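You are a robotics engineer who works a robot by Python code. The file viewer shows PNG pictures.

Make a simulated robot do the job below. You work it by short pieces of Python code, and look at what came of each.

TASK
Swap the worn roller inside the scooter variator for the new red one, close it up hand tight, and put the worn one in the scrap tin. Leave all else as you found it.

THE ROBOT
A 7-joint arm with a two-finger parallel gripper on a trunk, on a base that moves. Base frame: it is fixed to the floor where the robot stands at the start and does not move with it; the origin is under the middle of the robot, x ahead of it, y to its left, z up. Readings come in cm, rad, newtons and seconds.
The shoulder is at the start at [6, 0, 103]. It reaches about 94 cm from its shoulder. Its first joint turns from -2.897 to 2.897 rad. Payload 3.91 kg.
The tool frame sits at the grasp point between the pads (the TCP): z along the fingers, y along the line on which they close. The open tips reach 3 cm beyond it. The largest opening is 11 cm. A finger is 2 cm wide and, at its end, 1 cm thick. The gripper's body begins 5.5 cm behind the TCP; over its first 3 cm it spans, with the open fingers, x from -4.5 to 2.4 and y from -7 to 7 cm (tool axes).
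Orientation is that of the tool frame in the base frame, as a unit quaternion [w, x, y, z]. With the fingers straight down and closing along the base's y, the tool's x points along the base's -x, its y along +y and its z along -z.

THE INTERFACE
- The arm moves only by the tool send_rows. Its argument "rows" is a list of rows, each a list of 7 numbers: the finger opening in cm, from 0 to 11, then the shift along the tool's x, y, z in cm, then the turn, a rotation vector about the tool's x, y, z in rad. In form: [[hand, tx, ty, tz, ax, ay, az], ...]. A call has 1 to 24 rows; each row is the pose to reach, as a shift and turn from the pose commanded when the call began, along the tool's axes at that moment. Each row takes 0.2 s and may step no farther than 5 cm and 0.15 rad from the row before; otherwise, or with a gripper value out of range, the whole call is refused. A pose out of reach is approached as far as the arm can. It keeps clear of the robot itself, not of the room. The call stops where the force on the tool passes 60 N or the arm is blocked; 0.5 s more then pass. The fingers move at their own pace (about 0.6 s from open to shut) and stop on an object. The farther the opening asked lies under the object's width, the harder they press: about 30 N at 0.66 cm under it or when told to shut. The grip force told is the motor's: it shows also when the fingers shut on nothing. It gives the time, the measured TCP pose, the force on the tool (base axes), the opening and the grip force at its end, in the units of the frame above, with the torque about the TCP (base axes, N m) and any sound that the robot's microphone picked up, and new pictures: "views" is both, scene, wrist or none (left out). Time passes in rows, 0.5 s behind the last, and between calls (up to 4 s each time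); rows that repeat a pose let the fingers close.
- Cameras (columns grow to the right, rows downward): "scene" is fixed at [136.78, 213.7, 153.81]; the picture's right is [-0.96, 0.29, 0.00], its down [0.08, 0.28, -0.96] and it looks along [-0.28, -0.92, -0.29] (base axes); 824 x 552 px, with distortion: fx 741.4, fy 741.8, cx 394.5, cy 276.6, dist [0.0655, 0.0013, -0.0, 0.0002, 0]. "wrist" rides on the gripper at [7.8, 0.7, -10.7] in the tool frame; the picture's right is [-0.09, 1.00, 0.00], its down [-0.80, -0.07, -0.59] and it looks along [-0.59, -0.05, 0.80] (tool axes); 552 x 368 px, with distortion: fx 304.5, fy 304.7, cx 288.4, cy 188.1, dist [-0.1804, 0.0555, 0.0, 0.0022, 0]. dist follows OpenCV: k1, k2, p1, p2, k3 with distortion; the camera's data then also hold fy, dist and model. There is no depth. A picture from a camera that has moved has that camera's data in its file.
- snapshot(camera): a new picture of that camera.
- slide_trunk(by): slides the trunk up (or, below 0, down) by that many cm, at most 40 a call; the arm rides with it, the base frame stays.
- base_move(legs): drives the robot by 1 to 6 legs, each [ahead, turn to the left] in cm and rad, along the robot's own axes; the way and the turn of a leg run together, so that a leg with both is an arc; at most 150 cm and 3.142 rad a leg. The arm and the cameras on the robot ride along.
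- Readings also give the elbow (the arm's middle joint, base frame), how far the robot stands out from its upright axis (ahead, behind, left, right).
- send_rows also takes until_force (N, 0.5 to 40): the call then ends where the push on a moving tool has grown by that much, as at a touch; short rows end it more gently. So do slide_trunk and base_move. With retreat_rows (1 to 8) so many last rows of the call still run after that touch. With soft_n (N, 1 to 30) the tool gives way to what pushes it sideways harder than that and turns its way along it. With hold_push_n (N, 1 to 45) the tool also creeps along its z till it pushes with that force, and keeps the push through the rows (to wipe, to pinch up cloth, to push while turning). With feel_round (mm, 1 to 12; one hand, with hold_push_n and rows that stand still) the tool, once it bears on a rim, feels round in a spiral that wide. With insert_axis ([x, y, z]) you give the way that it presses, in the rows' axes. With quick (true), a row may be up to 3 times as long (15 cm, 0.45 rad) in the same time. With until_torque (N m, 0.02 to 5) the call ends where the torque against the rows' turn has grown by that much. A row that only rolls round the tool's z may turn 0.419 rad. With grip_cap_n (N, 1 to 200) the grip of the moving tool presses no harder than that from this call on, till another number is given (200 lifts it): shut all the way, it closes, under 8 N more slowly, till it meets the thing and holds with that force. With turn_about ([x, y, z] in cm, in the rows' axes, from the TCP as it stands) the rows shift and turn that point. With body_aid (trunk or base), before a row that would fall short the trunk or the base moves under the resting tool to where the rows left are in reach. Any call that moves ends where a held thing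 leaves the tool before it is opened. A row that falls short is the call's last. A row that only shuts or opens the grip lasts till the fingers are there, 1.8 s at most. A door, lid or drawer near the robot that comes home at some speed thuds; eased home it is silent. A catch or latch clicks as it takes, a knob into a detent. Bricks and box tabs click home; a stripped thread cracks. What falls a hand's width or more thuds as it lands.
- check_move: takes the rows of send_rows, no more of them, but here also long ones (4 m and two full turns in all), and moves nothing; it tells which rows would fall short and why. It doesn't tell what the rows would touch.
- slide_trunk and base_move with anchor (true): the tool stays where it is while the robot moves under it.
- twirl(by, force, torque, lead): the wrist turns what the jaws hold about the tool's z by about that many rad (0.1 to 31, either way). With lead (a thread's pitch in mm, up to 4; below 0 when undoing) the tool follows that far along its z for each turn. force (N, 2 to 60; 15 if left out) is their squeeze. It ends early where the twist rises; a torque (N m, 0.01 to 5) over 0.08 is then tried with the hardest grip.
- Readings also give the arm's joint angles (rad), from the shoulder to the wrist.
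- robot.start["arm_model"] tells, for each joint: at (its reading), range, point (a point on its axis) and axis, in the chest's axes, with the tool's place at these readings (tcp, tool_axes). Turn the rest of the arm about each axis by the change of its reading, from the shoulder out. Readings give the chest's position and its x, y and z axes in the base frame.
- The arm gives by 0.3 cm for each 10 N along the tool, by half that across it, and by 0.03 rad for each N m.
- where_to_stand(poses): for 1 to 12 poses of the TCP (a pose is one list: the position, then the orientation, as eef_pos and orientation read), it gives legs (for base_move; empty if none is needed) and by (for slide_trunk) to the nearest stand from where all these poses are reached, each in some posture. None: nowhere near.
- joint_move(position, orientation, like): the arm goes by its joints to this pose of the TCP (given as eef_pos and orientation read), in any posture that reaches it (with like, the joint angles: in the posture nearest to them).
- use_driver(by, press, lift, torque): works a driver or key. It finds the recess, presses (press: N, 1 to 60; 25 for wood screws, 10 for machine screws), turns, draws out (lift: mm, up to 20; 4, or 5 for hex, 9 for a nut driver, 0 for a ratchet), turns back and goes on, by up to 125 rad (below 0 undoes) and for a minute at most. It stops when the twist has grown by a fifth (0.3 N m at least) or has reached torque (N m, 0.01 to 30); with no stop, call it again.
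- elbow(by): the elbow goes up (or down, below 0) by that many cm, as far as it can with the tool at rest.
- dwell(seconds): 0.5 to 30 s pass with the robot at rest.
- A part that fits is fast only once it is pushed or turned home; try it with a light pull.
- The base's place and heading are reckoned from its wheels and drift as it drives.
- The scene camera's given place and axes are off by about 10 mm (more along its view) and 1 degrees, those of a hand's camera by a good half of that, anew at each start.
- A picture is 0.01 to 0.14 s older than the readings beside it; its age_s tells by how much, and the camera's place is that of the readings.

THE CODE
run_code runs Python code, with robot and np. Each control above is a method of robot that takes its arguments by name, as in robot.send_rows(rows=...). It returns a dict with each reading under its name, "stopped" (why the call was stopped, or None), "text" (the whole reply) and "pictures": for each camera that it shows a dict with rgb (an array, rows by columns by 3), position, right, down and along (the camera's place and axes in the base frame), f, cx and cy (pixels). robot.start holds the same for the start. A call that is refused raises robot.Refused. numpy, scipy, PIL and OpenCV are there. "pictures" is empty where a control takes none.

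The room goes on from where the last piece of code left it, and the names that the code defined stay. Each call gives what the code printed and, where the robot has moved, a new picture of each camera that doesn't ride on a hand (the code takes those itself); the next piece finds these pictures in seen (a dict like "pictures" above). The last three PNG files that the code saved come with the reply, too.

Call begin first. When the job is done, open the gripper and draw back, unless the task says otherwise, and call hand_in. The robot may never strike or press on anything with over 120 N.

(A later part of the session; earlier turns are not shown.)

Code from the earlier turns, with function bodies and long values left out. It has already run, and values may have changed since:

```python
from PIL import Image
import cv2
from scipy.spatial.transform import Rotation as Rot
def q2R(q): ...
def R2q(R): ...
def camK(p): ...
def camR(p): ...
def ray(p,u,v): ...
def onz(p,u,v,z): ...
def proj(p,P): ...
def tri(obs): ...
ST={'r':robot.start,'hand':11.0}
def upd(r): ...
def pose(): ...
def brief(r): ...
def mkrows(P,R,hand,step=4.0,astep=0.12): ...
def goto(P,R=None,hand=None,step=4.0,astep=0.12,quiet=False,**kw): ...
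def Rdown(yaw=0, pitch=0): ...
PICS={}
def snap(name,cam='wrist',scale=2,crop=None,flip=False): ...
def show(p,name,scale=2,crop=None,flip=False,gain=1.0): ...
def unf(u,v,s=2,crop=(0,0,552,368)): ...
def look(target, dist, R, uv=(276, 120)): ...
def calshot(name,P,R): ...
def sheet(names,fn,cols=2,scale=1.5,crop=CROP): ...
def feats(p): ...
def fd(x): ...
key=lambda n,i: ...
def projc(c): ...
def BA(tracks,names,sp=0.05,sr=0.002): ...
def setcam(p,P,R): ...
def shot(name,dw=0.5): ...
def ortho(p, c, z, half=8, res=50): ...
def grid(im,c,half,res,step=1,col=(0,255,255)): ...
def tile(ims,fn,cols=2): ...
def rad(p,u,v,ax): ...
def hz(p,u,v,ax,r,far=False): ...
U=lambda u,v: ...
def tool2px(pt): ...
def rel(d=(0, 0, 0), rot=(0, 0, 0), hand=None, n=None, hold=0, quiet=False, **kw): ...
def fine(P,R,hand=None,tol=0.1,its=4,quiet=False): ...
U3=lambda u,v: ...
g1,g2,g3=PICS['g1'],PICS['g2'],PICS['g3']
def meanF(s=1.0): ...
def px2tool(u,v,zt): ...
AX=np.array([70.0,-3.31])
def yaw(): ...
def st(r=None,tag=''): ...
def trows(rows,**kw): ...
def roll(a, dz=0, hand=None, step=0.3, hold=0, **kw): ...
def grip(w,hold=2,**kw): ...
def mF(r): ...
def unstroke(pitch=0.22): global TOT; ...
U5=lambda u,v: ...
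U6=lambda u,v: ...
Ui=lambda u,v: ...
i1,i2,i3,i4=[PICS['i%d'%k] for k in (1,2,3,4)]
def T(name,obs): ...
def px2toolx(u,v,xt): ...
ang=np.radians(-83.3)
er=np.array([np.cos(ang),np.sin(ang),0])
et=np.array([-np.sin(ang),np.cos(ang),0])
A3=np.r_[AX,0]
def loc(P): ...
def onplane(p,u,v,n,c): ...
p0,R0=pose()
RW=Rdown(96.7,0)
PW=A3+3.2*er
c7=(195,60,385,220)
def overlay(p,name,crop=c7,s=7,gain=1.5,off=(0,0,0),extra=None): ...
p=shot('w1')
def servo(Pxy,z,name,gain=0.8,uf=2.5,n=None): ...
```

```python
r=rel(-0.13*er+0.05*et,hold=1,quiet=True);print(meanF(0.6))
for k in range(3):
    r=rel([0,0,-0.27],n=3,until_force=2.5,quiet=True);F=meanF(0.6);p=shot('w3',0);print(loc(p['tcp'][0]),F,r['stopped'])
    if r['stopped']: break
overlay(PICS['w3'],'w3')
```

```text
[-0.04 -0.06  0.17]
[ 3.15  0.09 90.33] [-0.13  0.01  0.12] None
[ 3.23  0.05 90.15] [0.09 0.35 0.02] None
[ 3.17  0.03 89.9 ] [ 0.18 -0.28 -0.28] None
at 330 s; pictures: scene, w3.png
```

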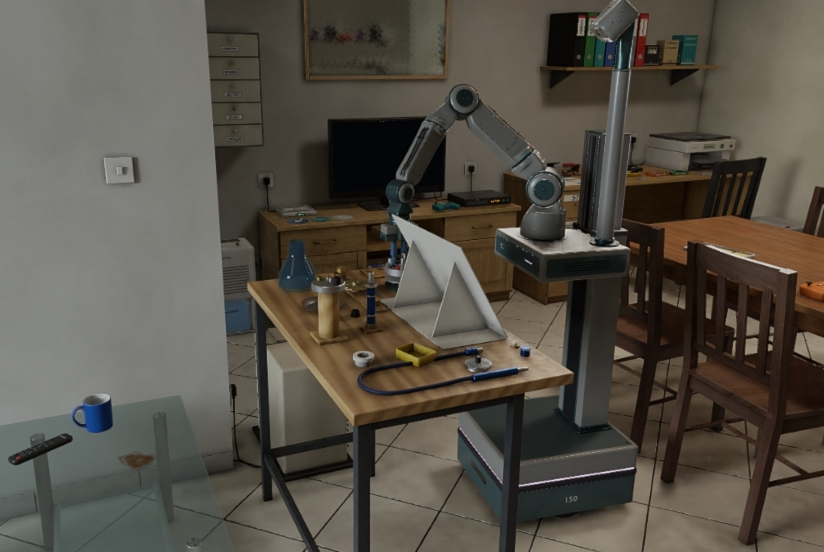

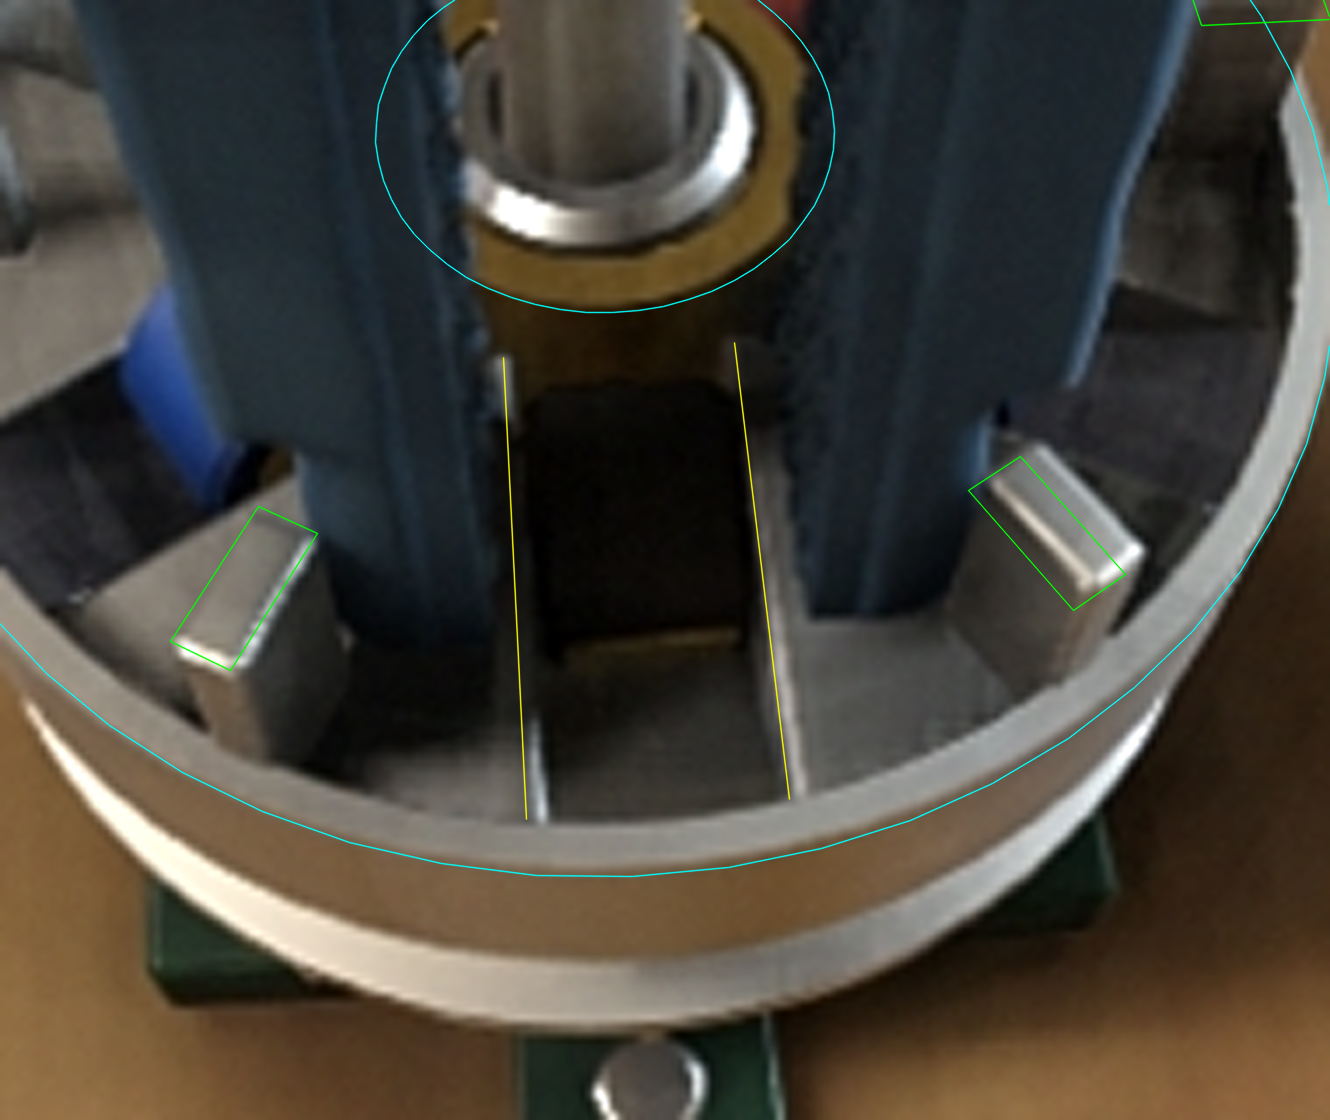

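```python
r=rel([0,0,-0.35],n=7,until_force=2.0,quiet=True);F=meanF(0.6);p=shot('w4',0);print(loc(p['tcp'][0]),F,r['stopped'])
r=rel([0,0,0.08],quiet=True);print(meanF(0.6))
grip(0,3,grip_cap_n=12);print(meanF(0.6));st()
p=shot('w4',0);WG=p['tcp'][0].copy();print(loc(WG));overlay(p,'w4',gain=2)
```

```text
[ 3.24  0.12 89.63] [-0.03  0.22  0.23] stopped in row 7: the force on the tool changed by as much as was asked; the commanded pose now lies on the row's line, as far along as the tool got
[-0.2   0.1   0.38]
[-0.43 -0.14  0.16]
 pos [70.55, -6.42, 89.65] yaw 96.3 F [0.0, -1.0, 0.4] T [-0.02, -0.01, -0.01] w 1.43 gf 10.9  
[ 3.24  0.12 89.64]
at 335 s; pictures: scene, w4.png
```

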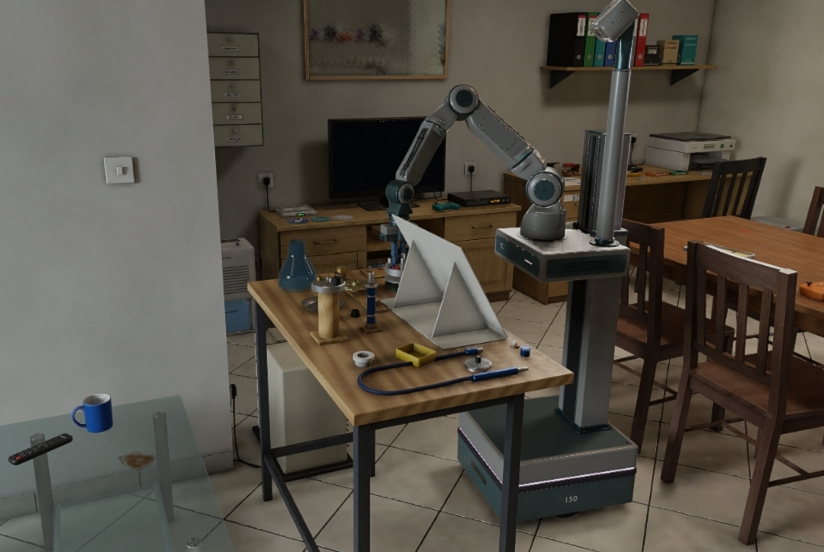

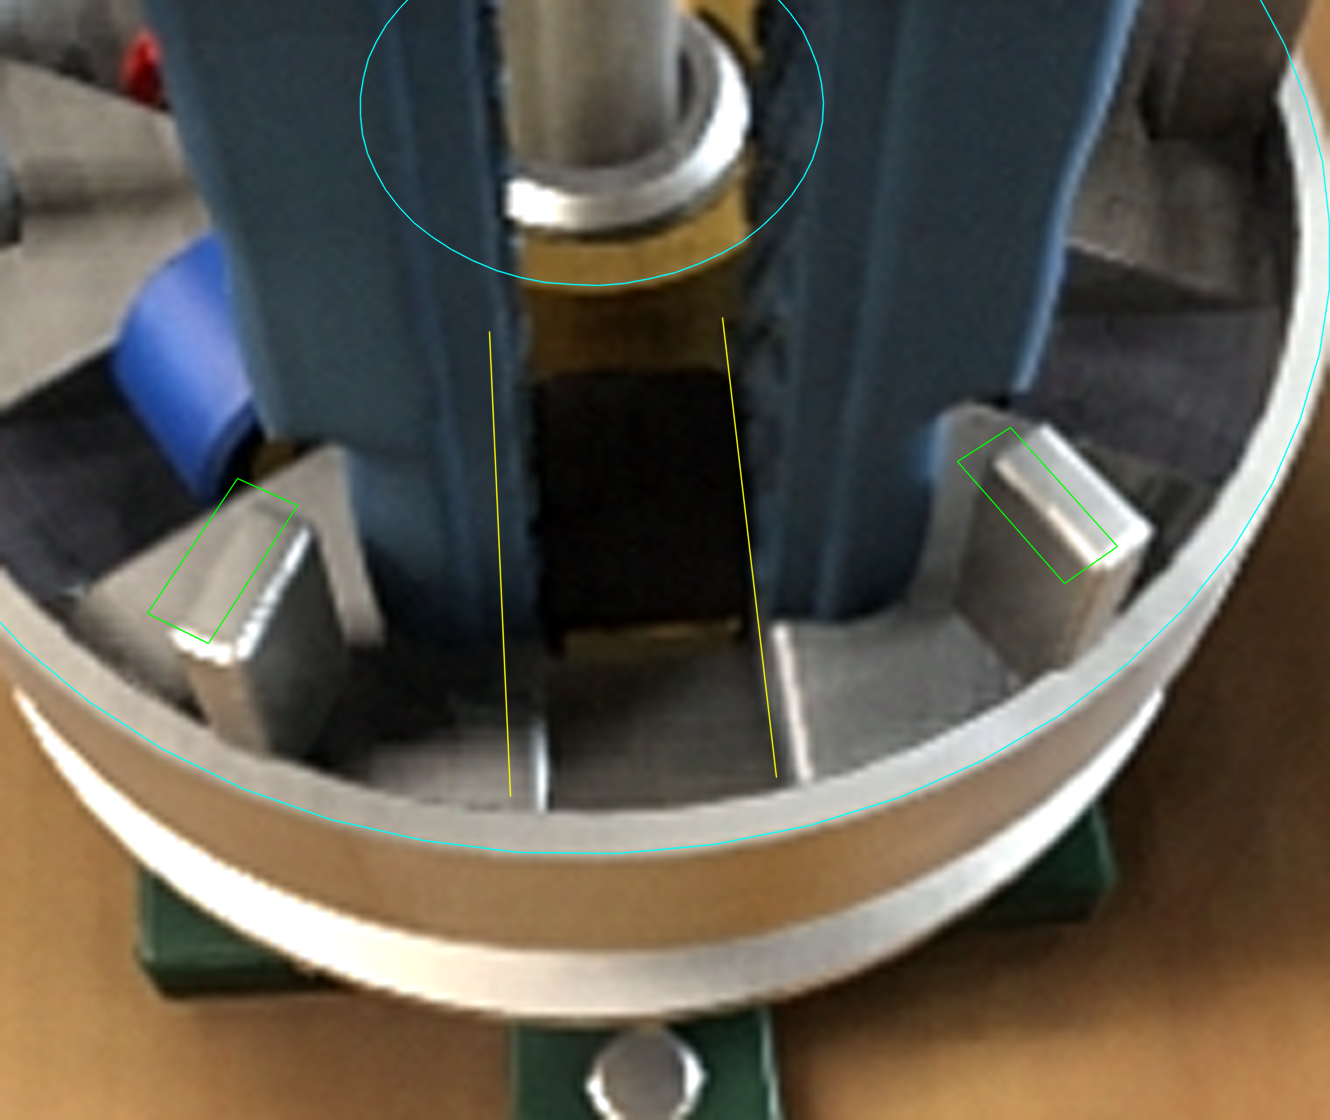

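```python
r=rel([0,0,1.2],n=10,until_force=4,quiet=True);print(meanF(0.6));st()
p=shot('w5',0)
r=rel([0,0,3.5],n=10,until_force=4,quiet=True);st()
p=shot('w6');
SL={'fl':onz(g1,*U3(508,202),81.05),'ml':onz(g1,*U3(516,360),81.05),'mr':onz(g1,*U3(699,347),81.05),'nr':onz(g1,*U3(723,524),81.05),'nl':onz(g1,*U3(527,541),81.05)};print(SL)
tile([np.array(Image.fromarray(PICS[k]['rgb']).crop((190,40,390,230)).resize((800,760),Image.BICUBIC).rotate(180)) for k in ('w5','w6')],'r.png')
```

```text
[-0.2  -0.61 -0.26]
 pos [70.5, -6.27, 90.73] yaw 96.3 F [-0.6, -0.2, 0.5] T [0.0, 0.0, 0.01] w 1.43 gf 11.0  
 pos [70.47, -6.39, 94.34] yaw 96.5 F [0.5, 0.8, 1.1] T [0.02, 0.0, -0.02] w 1.43 gf 11.4  
{'fl': array([ 76.29 , -16.282,  81.05 ]), 'ml': array([ 71.778, -16.832,  81.05 ]), 'mr': array([ 72.363, -21.611,  81.05 ]), 'nr': array([ 67.837, -22.204,  81.05 ]), 'nl': array([ 67.242, -17.413,  81.05 ])}
at 341 s; pictures: scene, r.png
```

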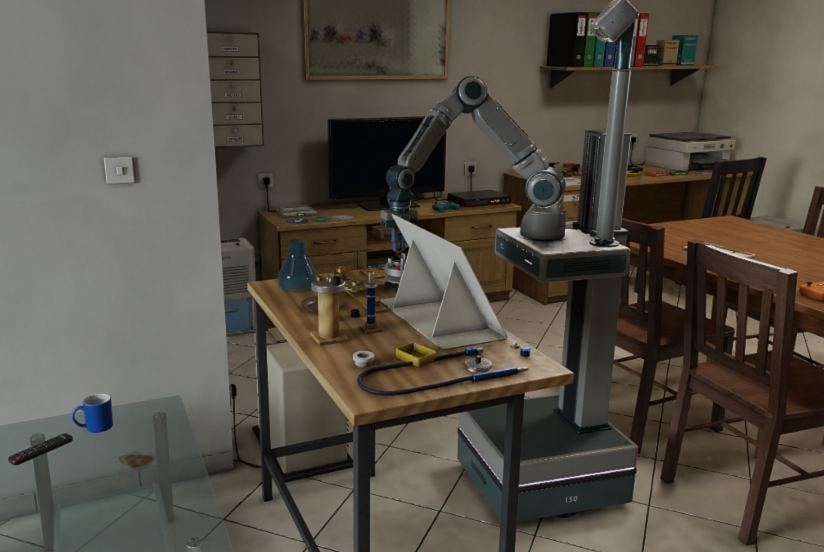

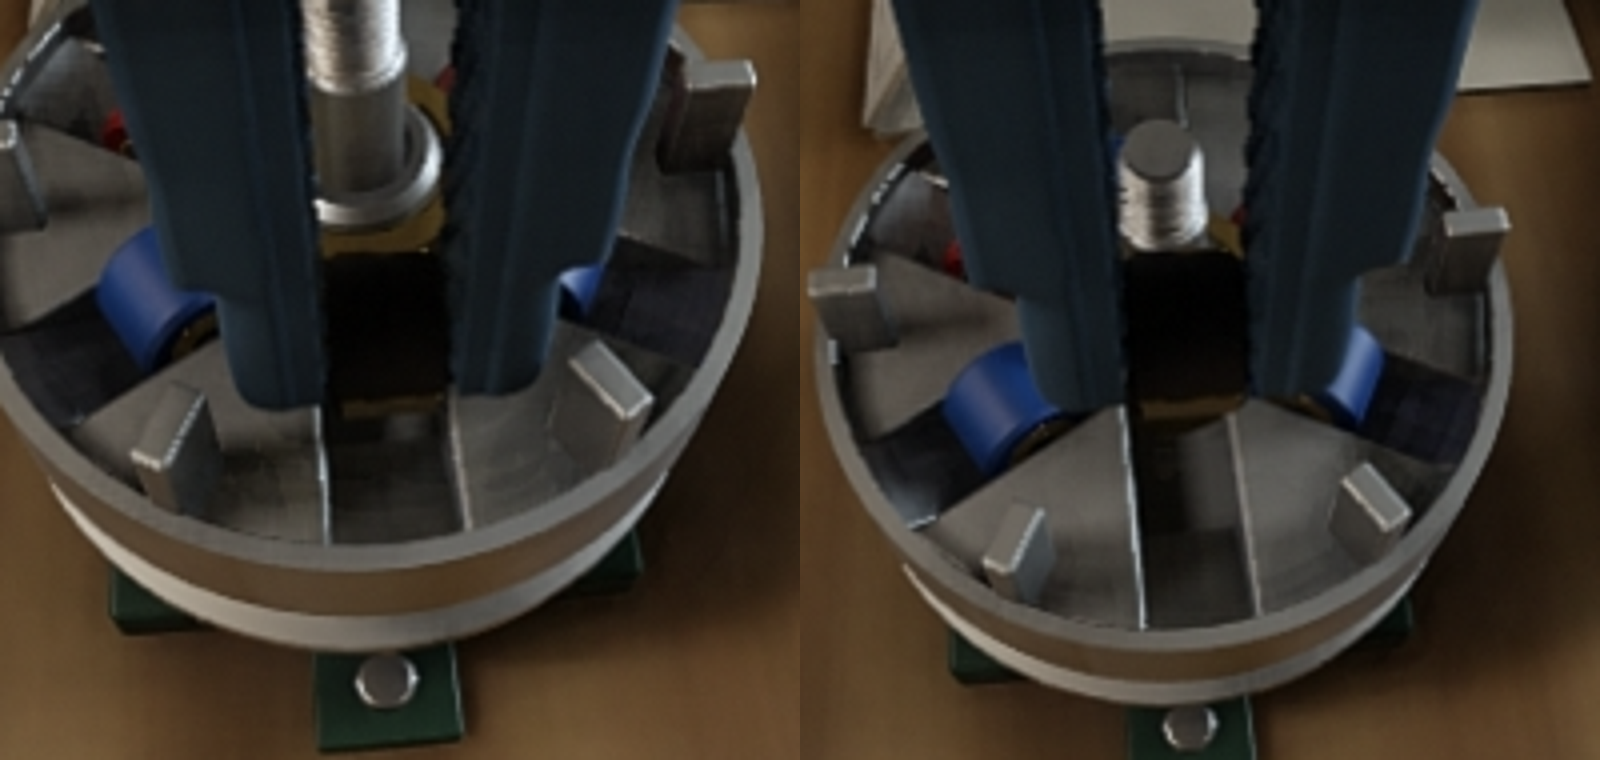

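```python
c8=(190,40,390,230);U8=lambda u,v:unf(u,v,4,c8)
print(px2tool(*U8(387,336),3.05))
PS=SL['fl']+0.17*er;PS[2]=0
goto([72,-14,95],RW,step=2,quiet=True);goto(PS+[0,0,88],RW,step=2,quiet=True)
r,F=servo(PS,86.3,'v1',n=6);r,F=servo(PS,85.6,'v1')
show(PICS['v1'],'v1',5,c8,True,1.6)
```

```text
[-0.056 -0.003  3.05 ]
v1 [13.83  4.81 86.35] [ 76.39 -16.49  86.35] yaw 97.1 [ 0.12 -0.09  0.05] None
v1 [13.77  4.81 85.44] [ 76.38 -16.43  85.44] yaw 97.1 [ 0.32 -0.03 -0.15] None
at 349 s; pictures: scene, v1.png
```

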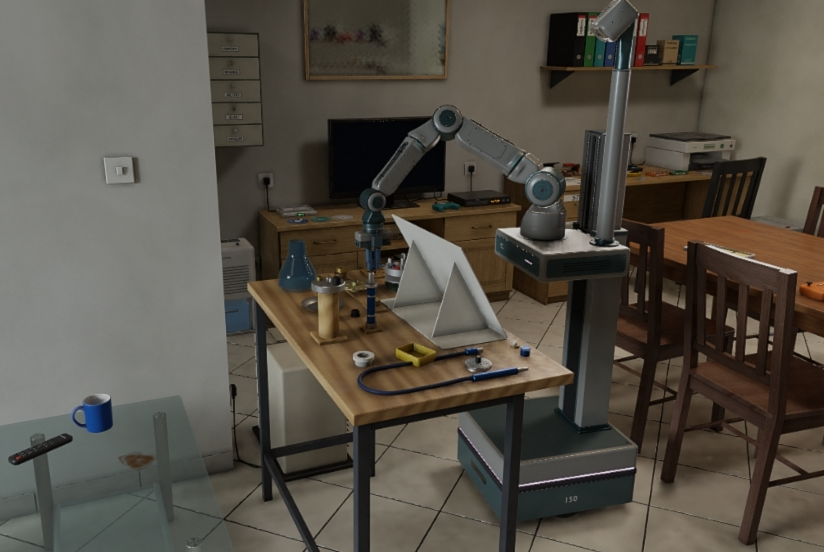

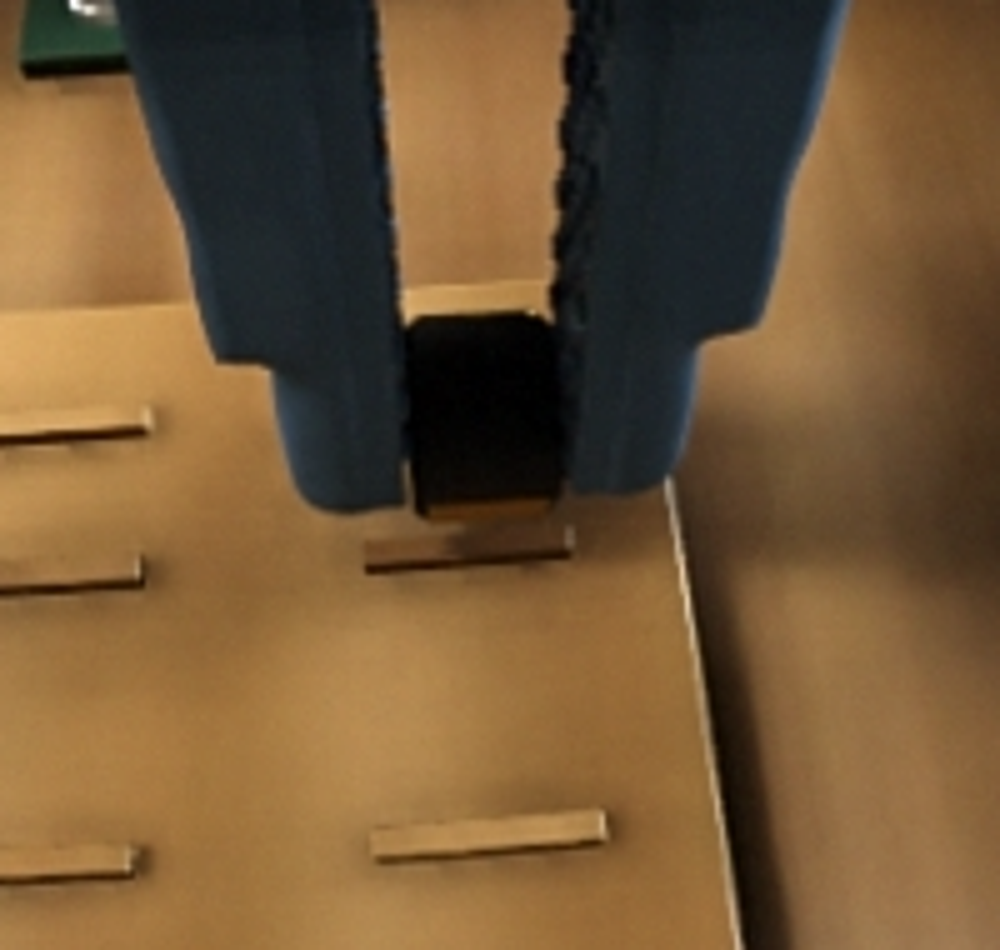

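```python
p=PICS['v1'];U9=lambda u,v:unf(u,v,5,c8)
rail=onz(p,*U9(467,545),81.1);print(rail, rail-0.9*er)
tgt=rail-0.9*er+0.08*er
d=tgt-p['tcp'][0];d[2]=-0.15;print(d)
rel(d,hold=1,quiet=True)
r=rel([0,0,-1.0],n=14,until_force=2,quiet=True);print(meanF(0.6));st()
p=shot('v2',0);WP=p['tcp'][0].copy()
if r['stopped']:
    grip(2.6,3);p=shot('v3');rel([0,0,3],quiet=True);shot('v4')
    PN=np.array([67.26,-17.43,0])+0.1*er
    goto(PN+[0,0,88],RW,quiet=True,step=2);r,F=servo(PN,86.6,'v5',n=5)
tile([np.array(Image.fromarray(np.clip(PICS[k]['rgb']*1.5,0,255).astype(np.uint8)).crop((190,40,390,230)).resize((600,570),Image.BICUBIC).rotate(180)) for k in ('v2','v3','v4','v5')],'r.png')
```

```text
[ 76.222 -17.182  81.1  ] [ 76.117 -16.288  81.1  ]
[-0.257  0.06  -0.15 ]
[-0.21 -0.58  0.04]
 pos [76.14, -16.29, 85.17] yaw 97.1 F [-0.5, -0.2, -0.2] T [0.01, -0.02, 0.02] w 1.43 gf 11.5  
v5 [13.88 -4.32 86.49] [ 67.33 -17.6   86.49] yaw 96.5 [-0.16  0.26  0.2 ] None
at 359 s; pictures: scene, r.png
```

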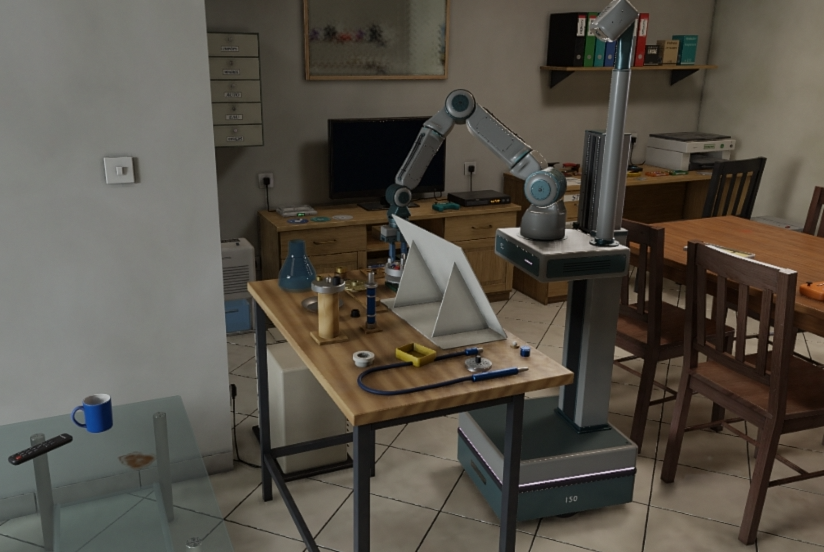

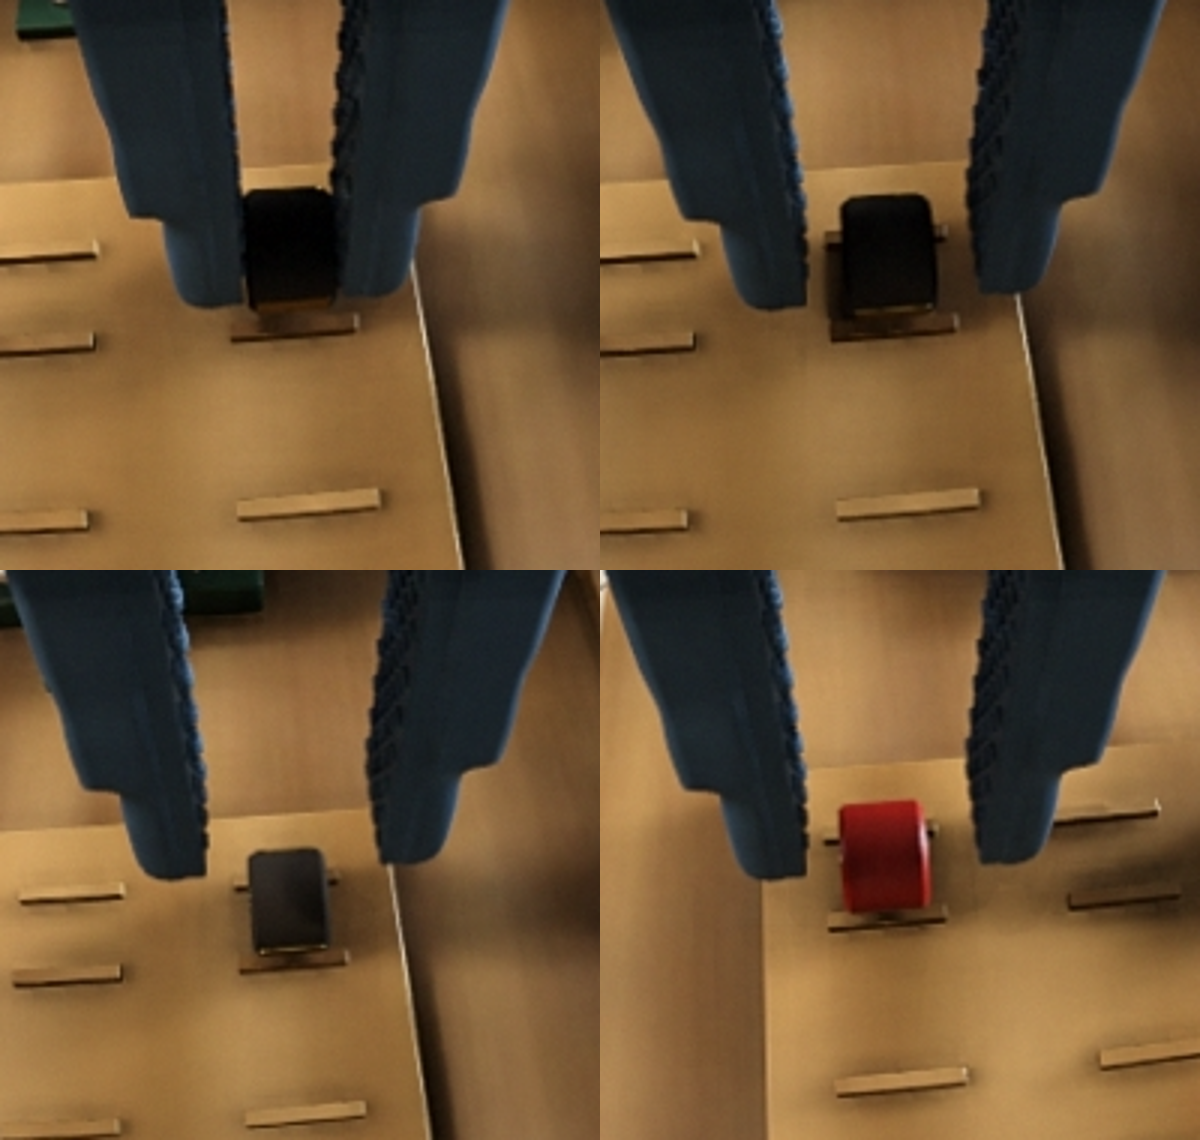

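```python
U10=lambda u,v:unf(u,v,3,c8)
p=PICS['v5'];RC=onz(p,*U10(285,286),81.85);print(RC, px2tool(*U10(285,286),p['tcp'][0][2]-81.85))
PN=RC+0.12*er
r,F=servo(PN,85.7,'v6',uf=3);r,F=servo(PN,85.05,'v6',uf=3,gain=0.6)
grip(0,3,grip_cap_n=12);print(meanF(0.6));st();p=shot('v7',0)
rel([0,0,2],n=6,quiet=True);shot('v8');st()
tile([np.array(Image.fromarray(np.clip(PICS[k]['rgb']*1.5,0,255).astype(np.uint8)).crop((190,40,390,230)).resize((600,570),Image.BICUBIC).rotate(180)) for k in ('v6','v7','v8','w6')],'r.png')
```

```text
[ 67.205 -17.392  81.85 ] [-0.205  0.089  4.642]
v6 [13.71 -4.54 85.62] [ 67.09 -17.46  85.62] yaw 96.5 [ 0.23 -0.19  0.43] None
v6 [13.82 -4.32 85.08] [ 67.32 -17.54  85.08] yaw 96.5 [ 0.28 -0.15 -0.06] None
[0.26 0.11 0.26]
 pos [67.36, -17.41, 85.03] yaw 96.5 F [-0.4, -0.1, -0.2] T [-0.01, 0.02, -0.02] w 1.42 gf 10.6  
 pos [67.34, -17.51, 87.2] yaw 96.5 F [0.0, -0.2, -0.7] T [-0.01, 0.01, -0.03] w 1.42 gf 10.1
at 368 s; pictures: scene, r.png
```

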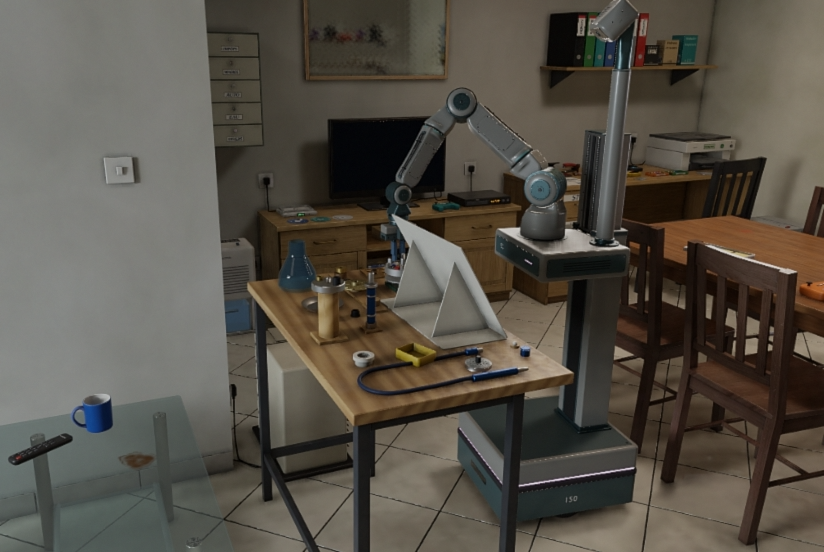

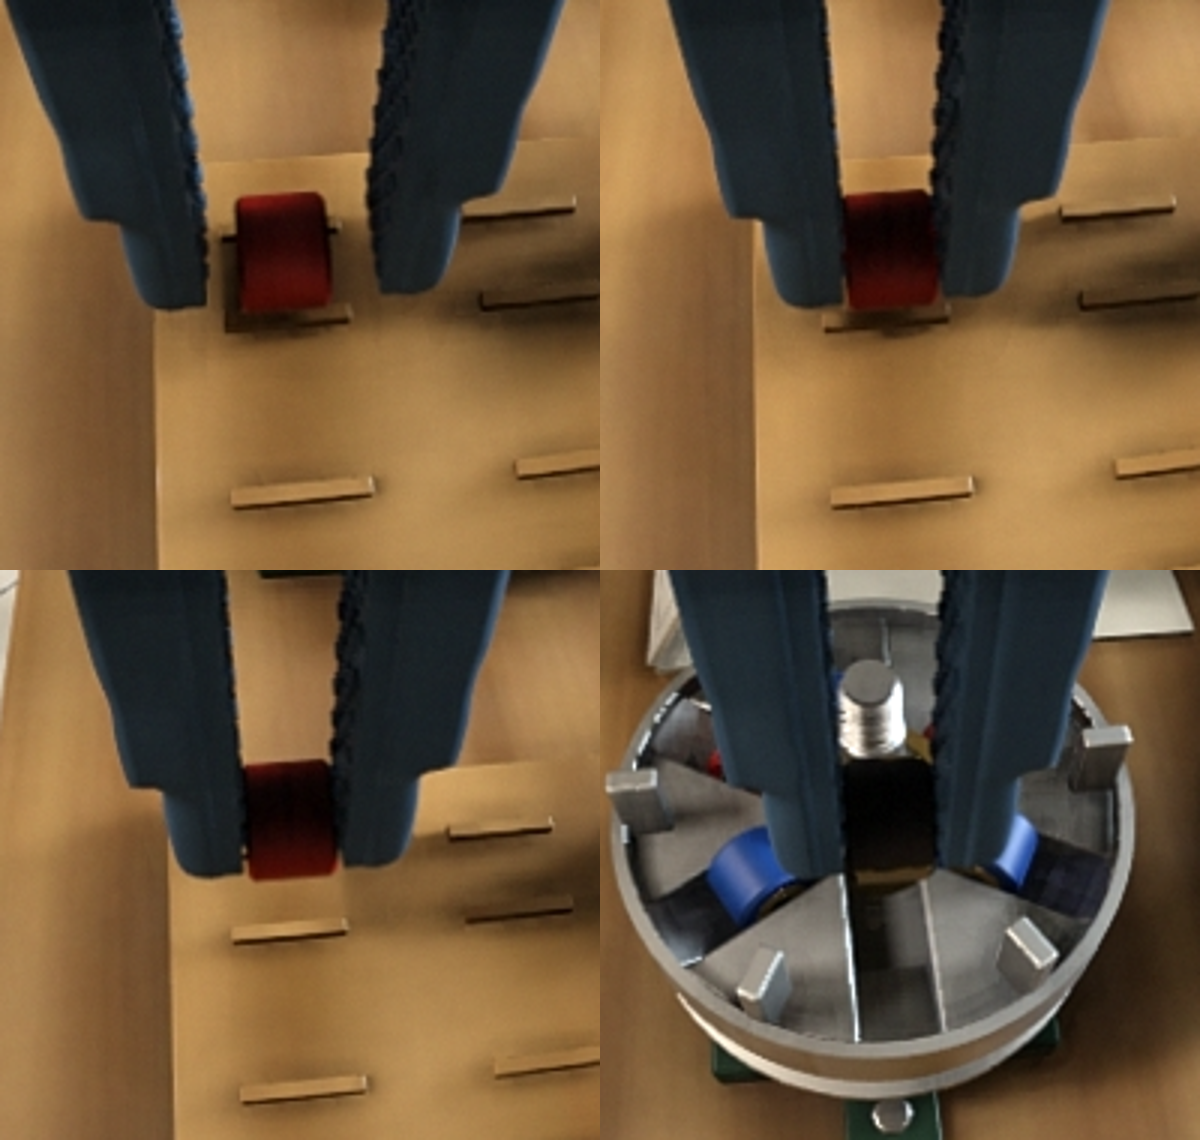

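```python
def setang(a):
    global ang,er,et
    ang=np.radians(a);er=np.array([np.cos(ang),np.sin(ang),0]);et=np.array([-np.sin(ang),np.cos(ang),0])
setang(-82.0)
RW=Rdown(98.0,0);PW=A3+3.12*er
goto([68,-16,95],RW,step=2,quiet=True);goto(PW+[0,0,94.5],RW,step=2,quiet=True)
r,F=servo(PW,93.0,'x1',uf=3,n=5);r,F=servo(PW,92.0,'x1',uf=3)
overlay(PICS['x1'],'x1')
```

```text
x1 [ 3.07 -0.02 93.14] [70.41 -6.35 93.14] yaw 97.9 [ 0.21 -0.23 -0.43] None
x1 [ 3.21 -0.01 92.06] [70.44 -6.49 92.06] yaw 97.9 [-0.03  0.43 -0.34] None
at 377 s; pictures: scene, x1.png
```

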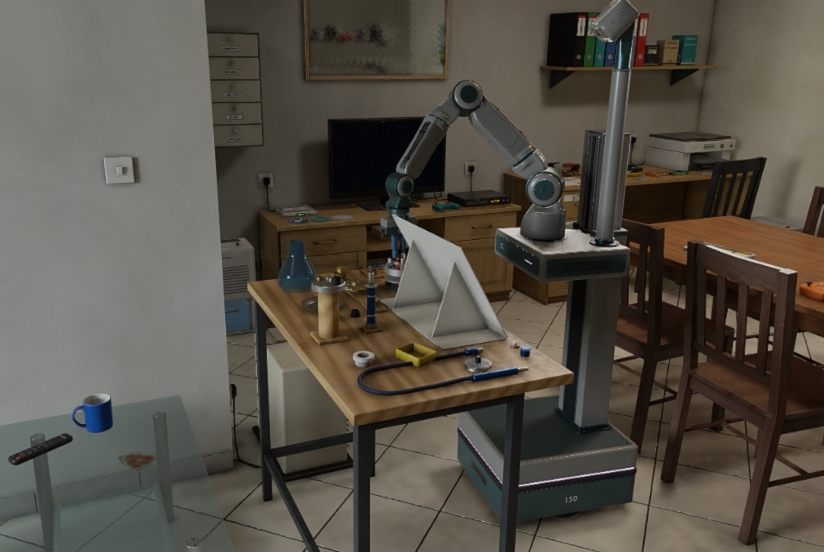

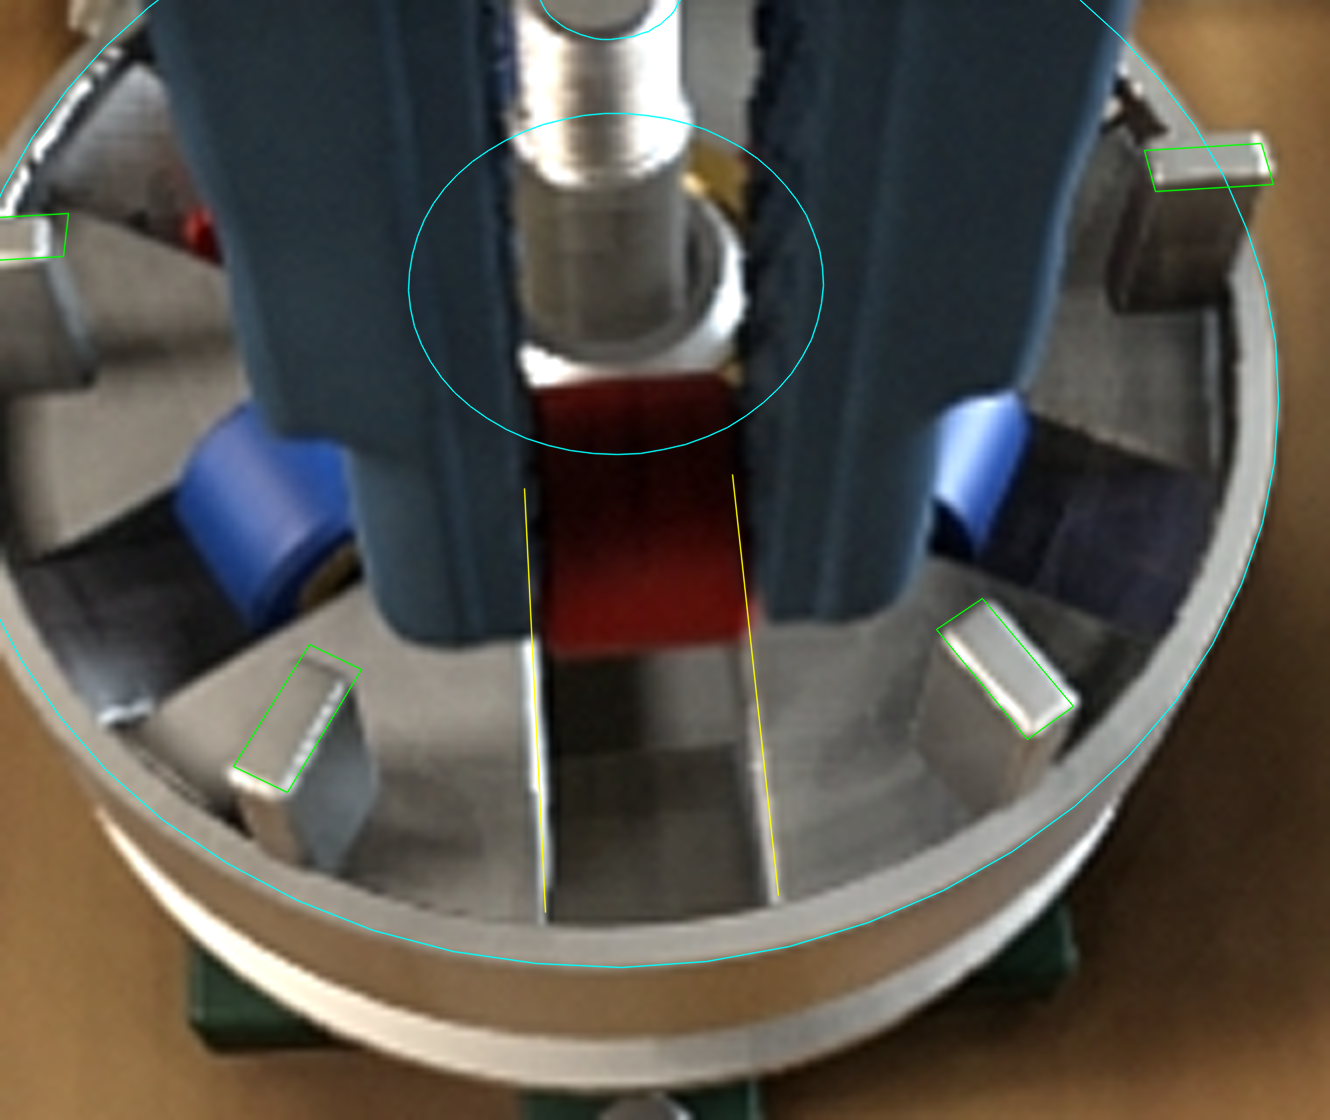

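```python
r=rel(-0.06*er-0.02*et+[0,0,-1.05],n=8,until_force=3,quiet=True);print(meanF(0.6),r['stopped'])
p=shot('x2',0);print(loc(p['tcp'][0]));overlay(p,'x2')
```

```text
[-0.08  0.06 -0.05] None
[ 3.12 -0.11 91.08]
at 380 s; pictures: scene, x2.png
```

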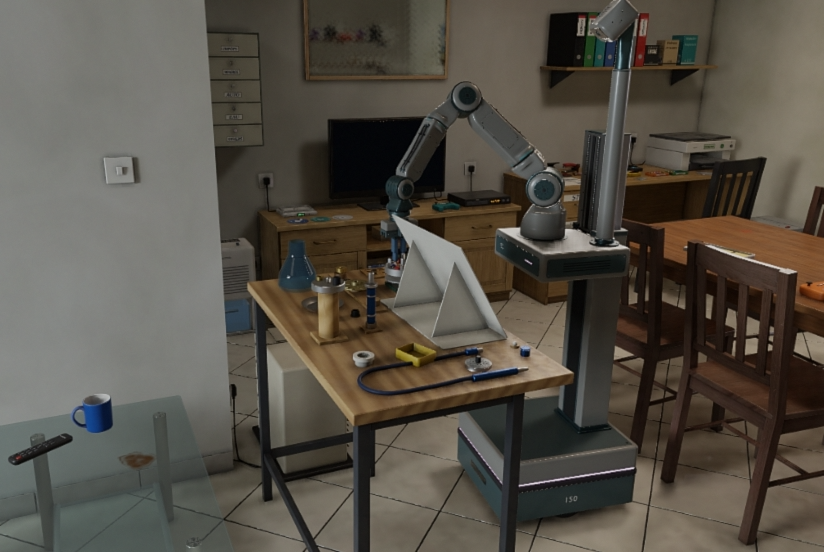

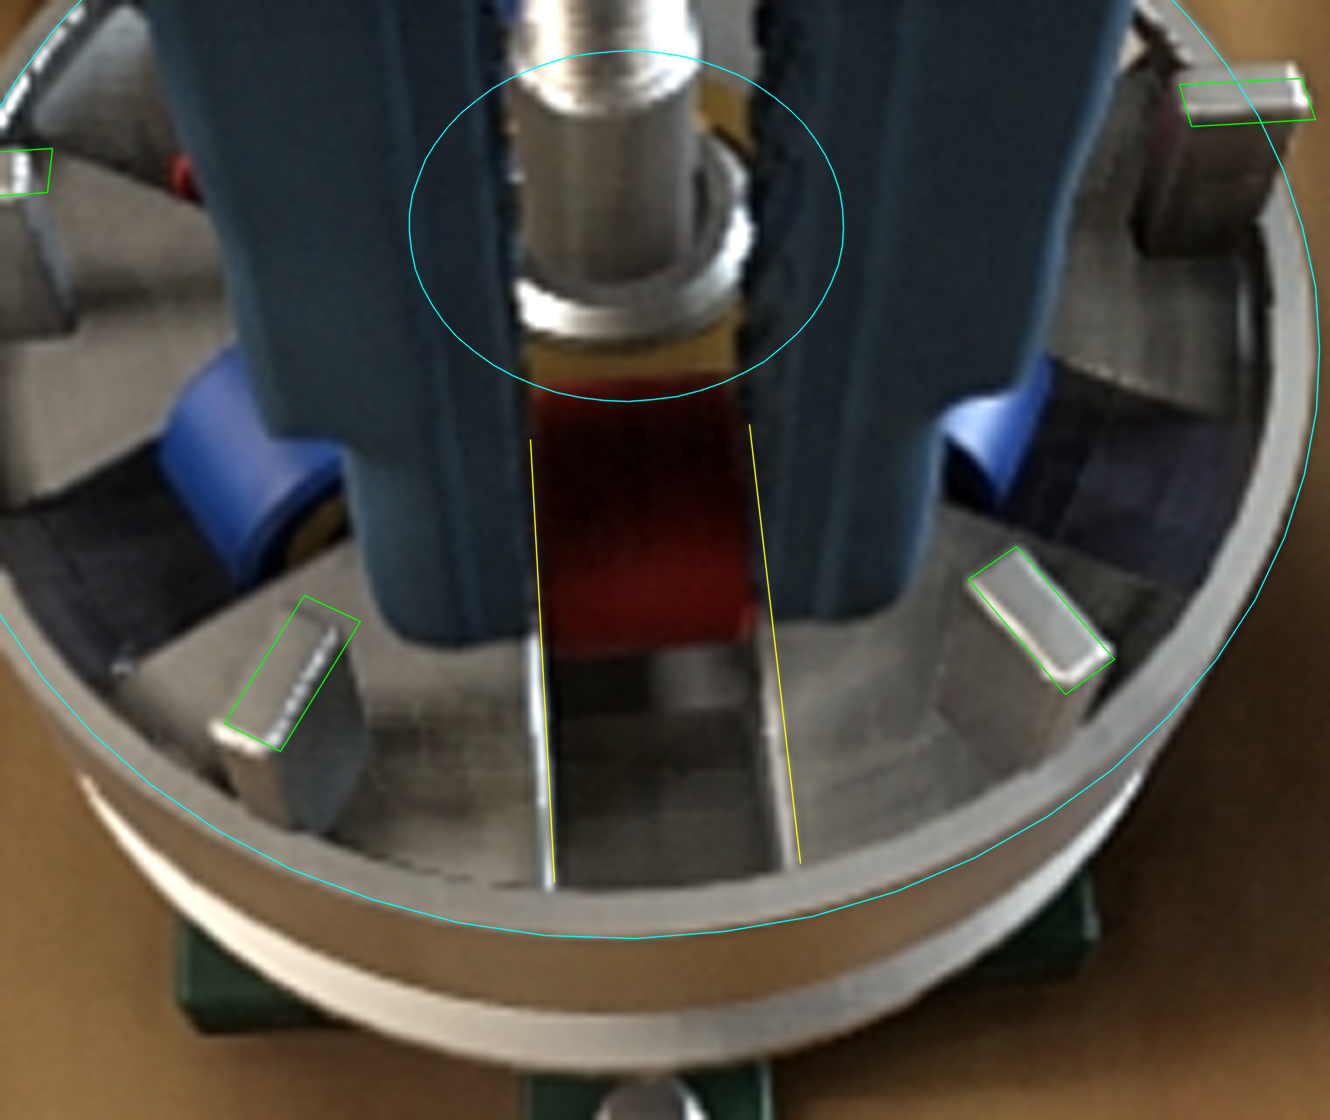

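```python
r=rel(0.02*et+[0,0,-1.6],n=16,until_force=3,quiet=True);print(meanF(0.6),r['stopped'])
p=shot('x3',0);print(loc(p['tcp'][0]));overlay(p,'x3')
```

```text
[ 0.38 -0.2   0.29] stopped in row 15: the force on the tool changed by as much as was asked; the commanded pose now lies on the row's line, as far along as the tool got
[ 3.06  0.03 89.89]
at 384 s; pictures: scene, x3.png
```

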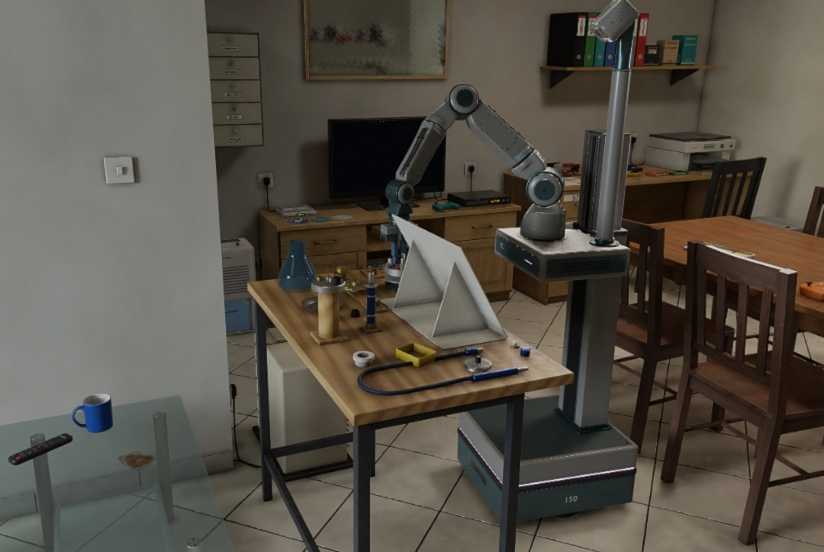

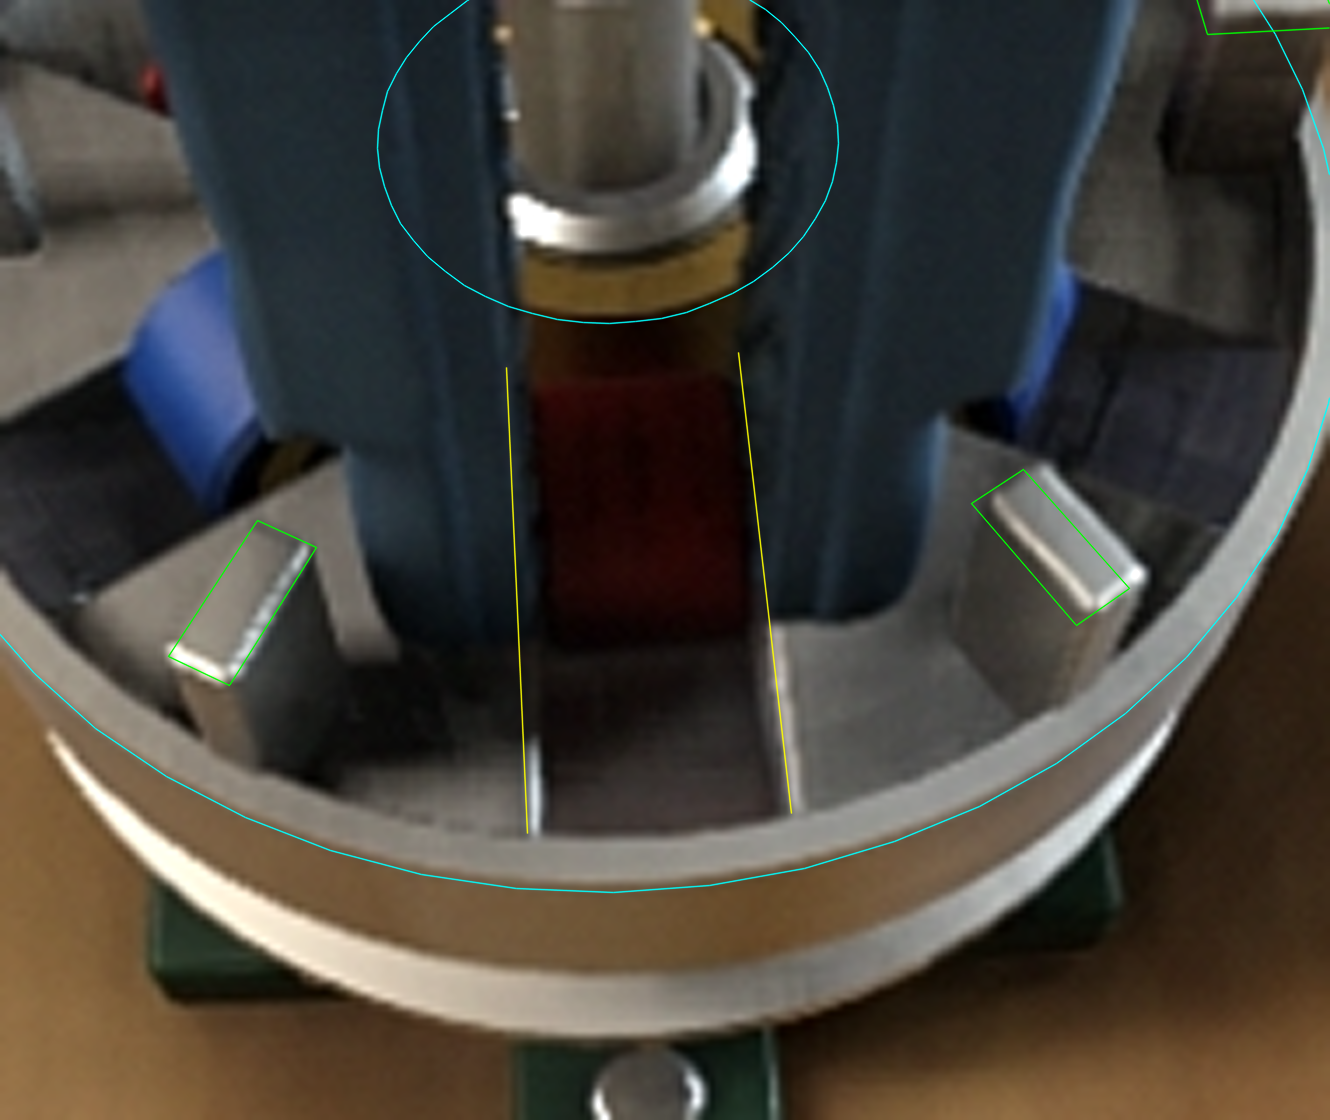

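```python
grip(1.85,3);print(meanF(0.6));st();shot('x4',0)
r=rel([0,0,2.6],n=13,until_force=4,quiet=True);st()
rel([0,-1,3],quiet=True)
R=Rdown(97,-8);goto([70.2,-5,96.5],R,hand=9,quiet=True)
p=shot('x5');show(p,'x5',5,(160,0,410,220),True,1.3)
R=Rdown(97,35);goto([70.3,-11,93.5],R,quiet=True);p=shot('x6');show(p,'x6',5,(160,0,410,220),True,1.4)
```

```text
[-0.02 -0.27 -0.11]
 pos [70.5, -6.32, 89.83] yaw 97.9 F [0.7, -0.1, 0.1] T [0.01, -0.02, 0.02] w 1.81 gf 0.1  
 pos [70.42, -6.31, 92.47] yaw 97.9 F [0.1, -0.3, 0.0] T [-0.04, 0.04, 0.01] w 1.81 gf 0.0
at 393 s; pictures: scene, x5.png, x6.png
```

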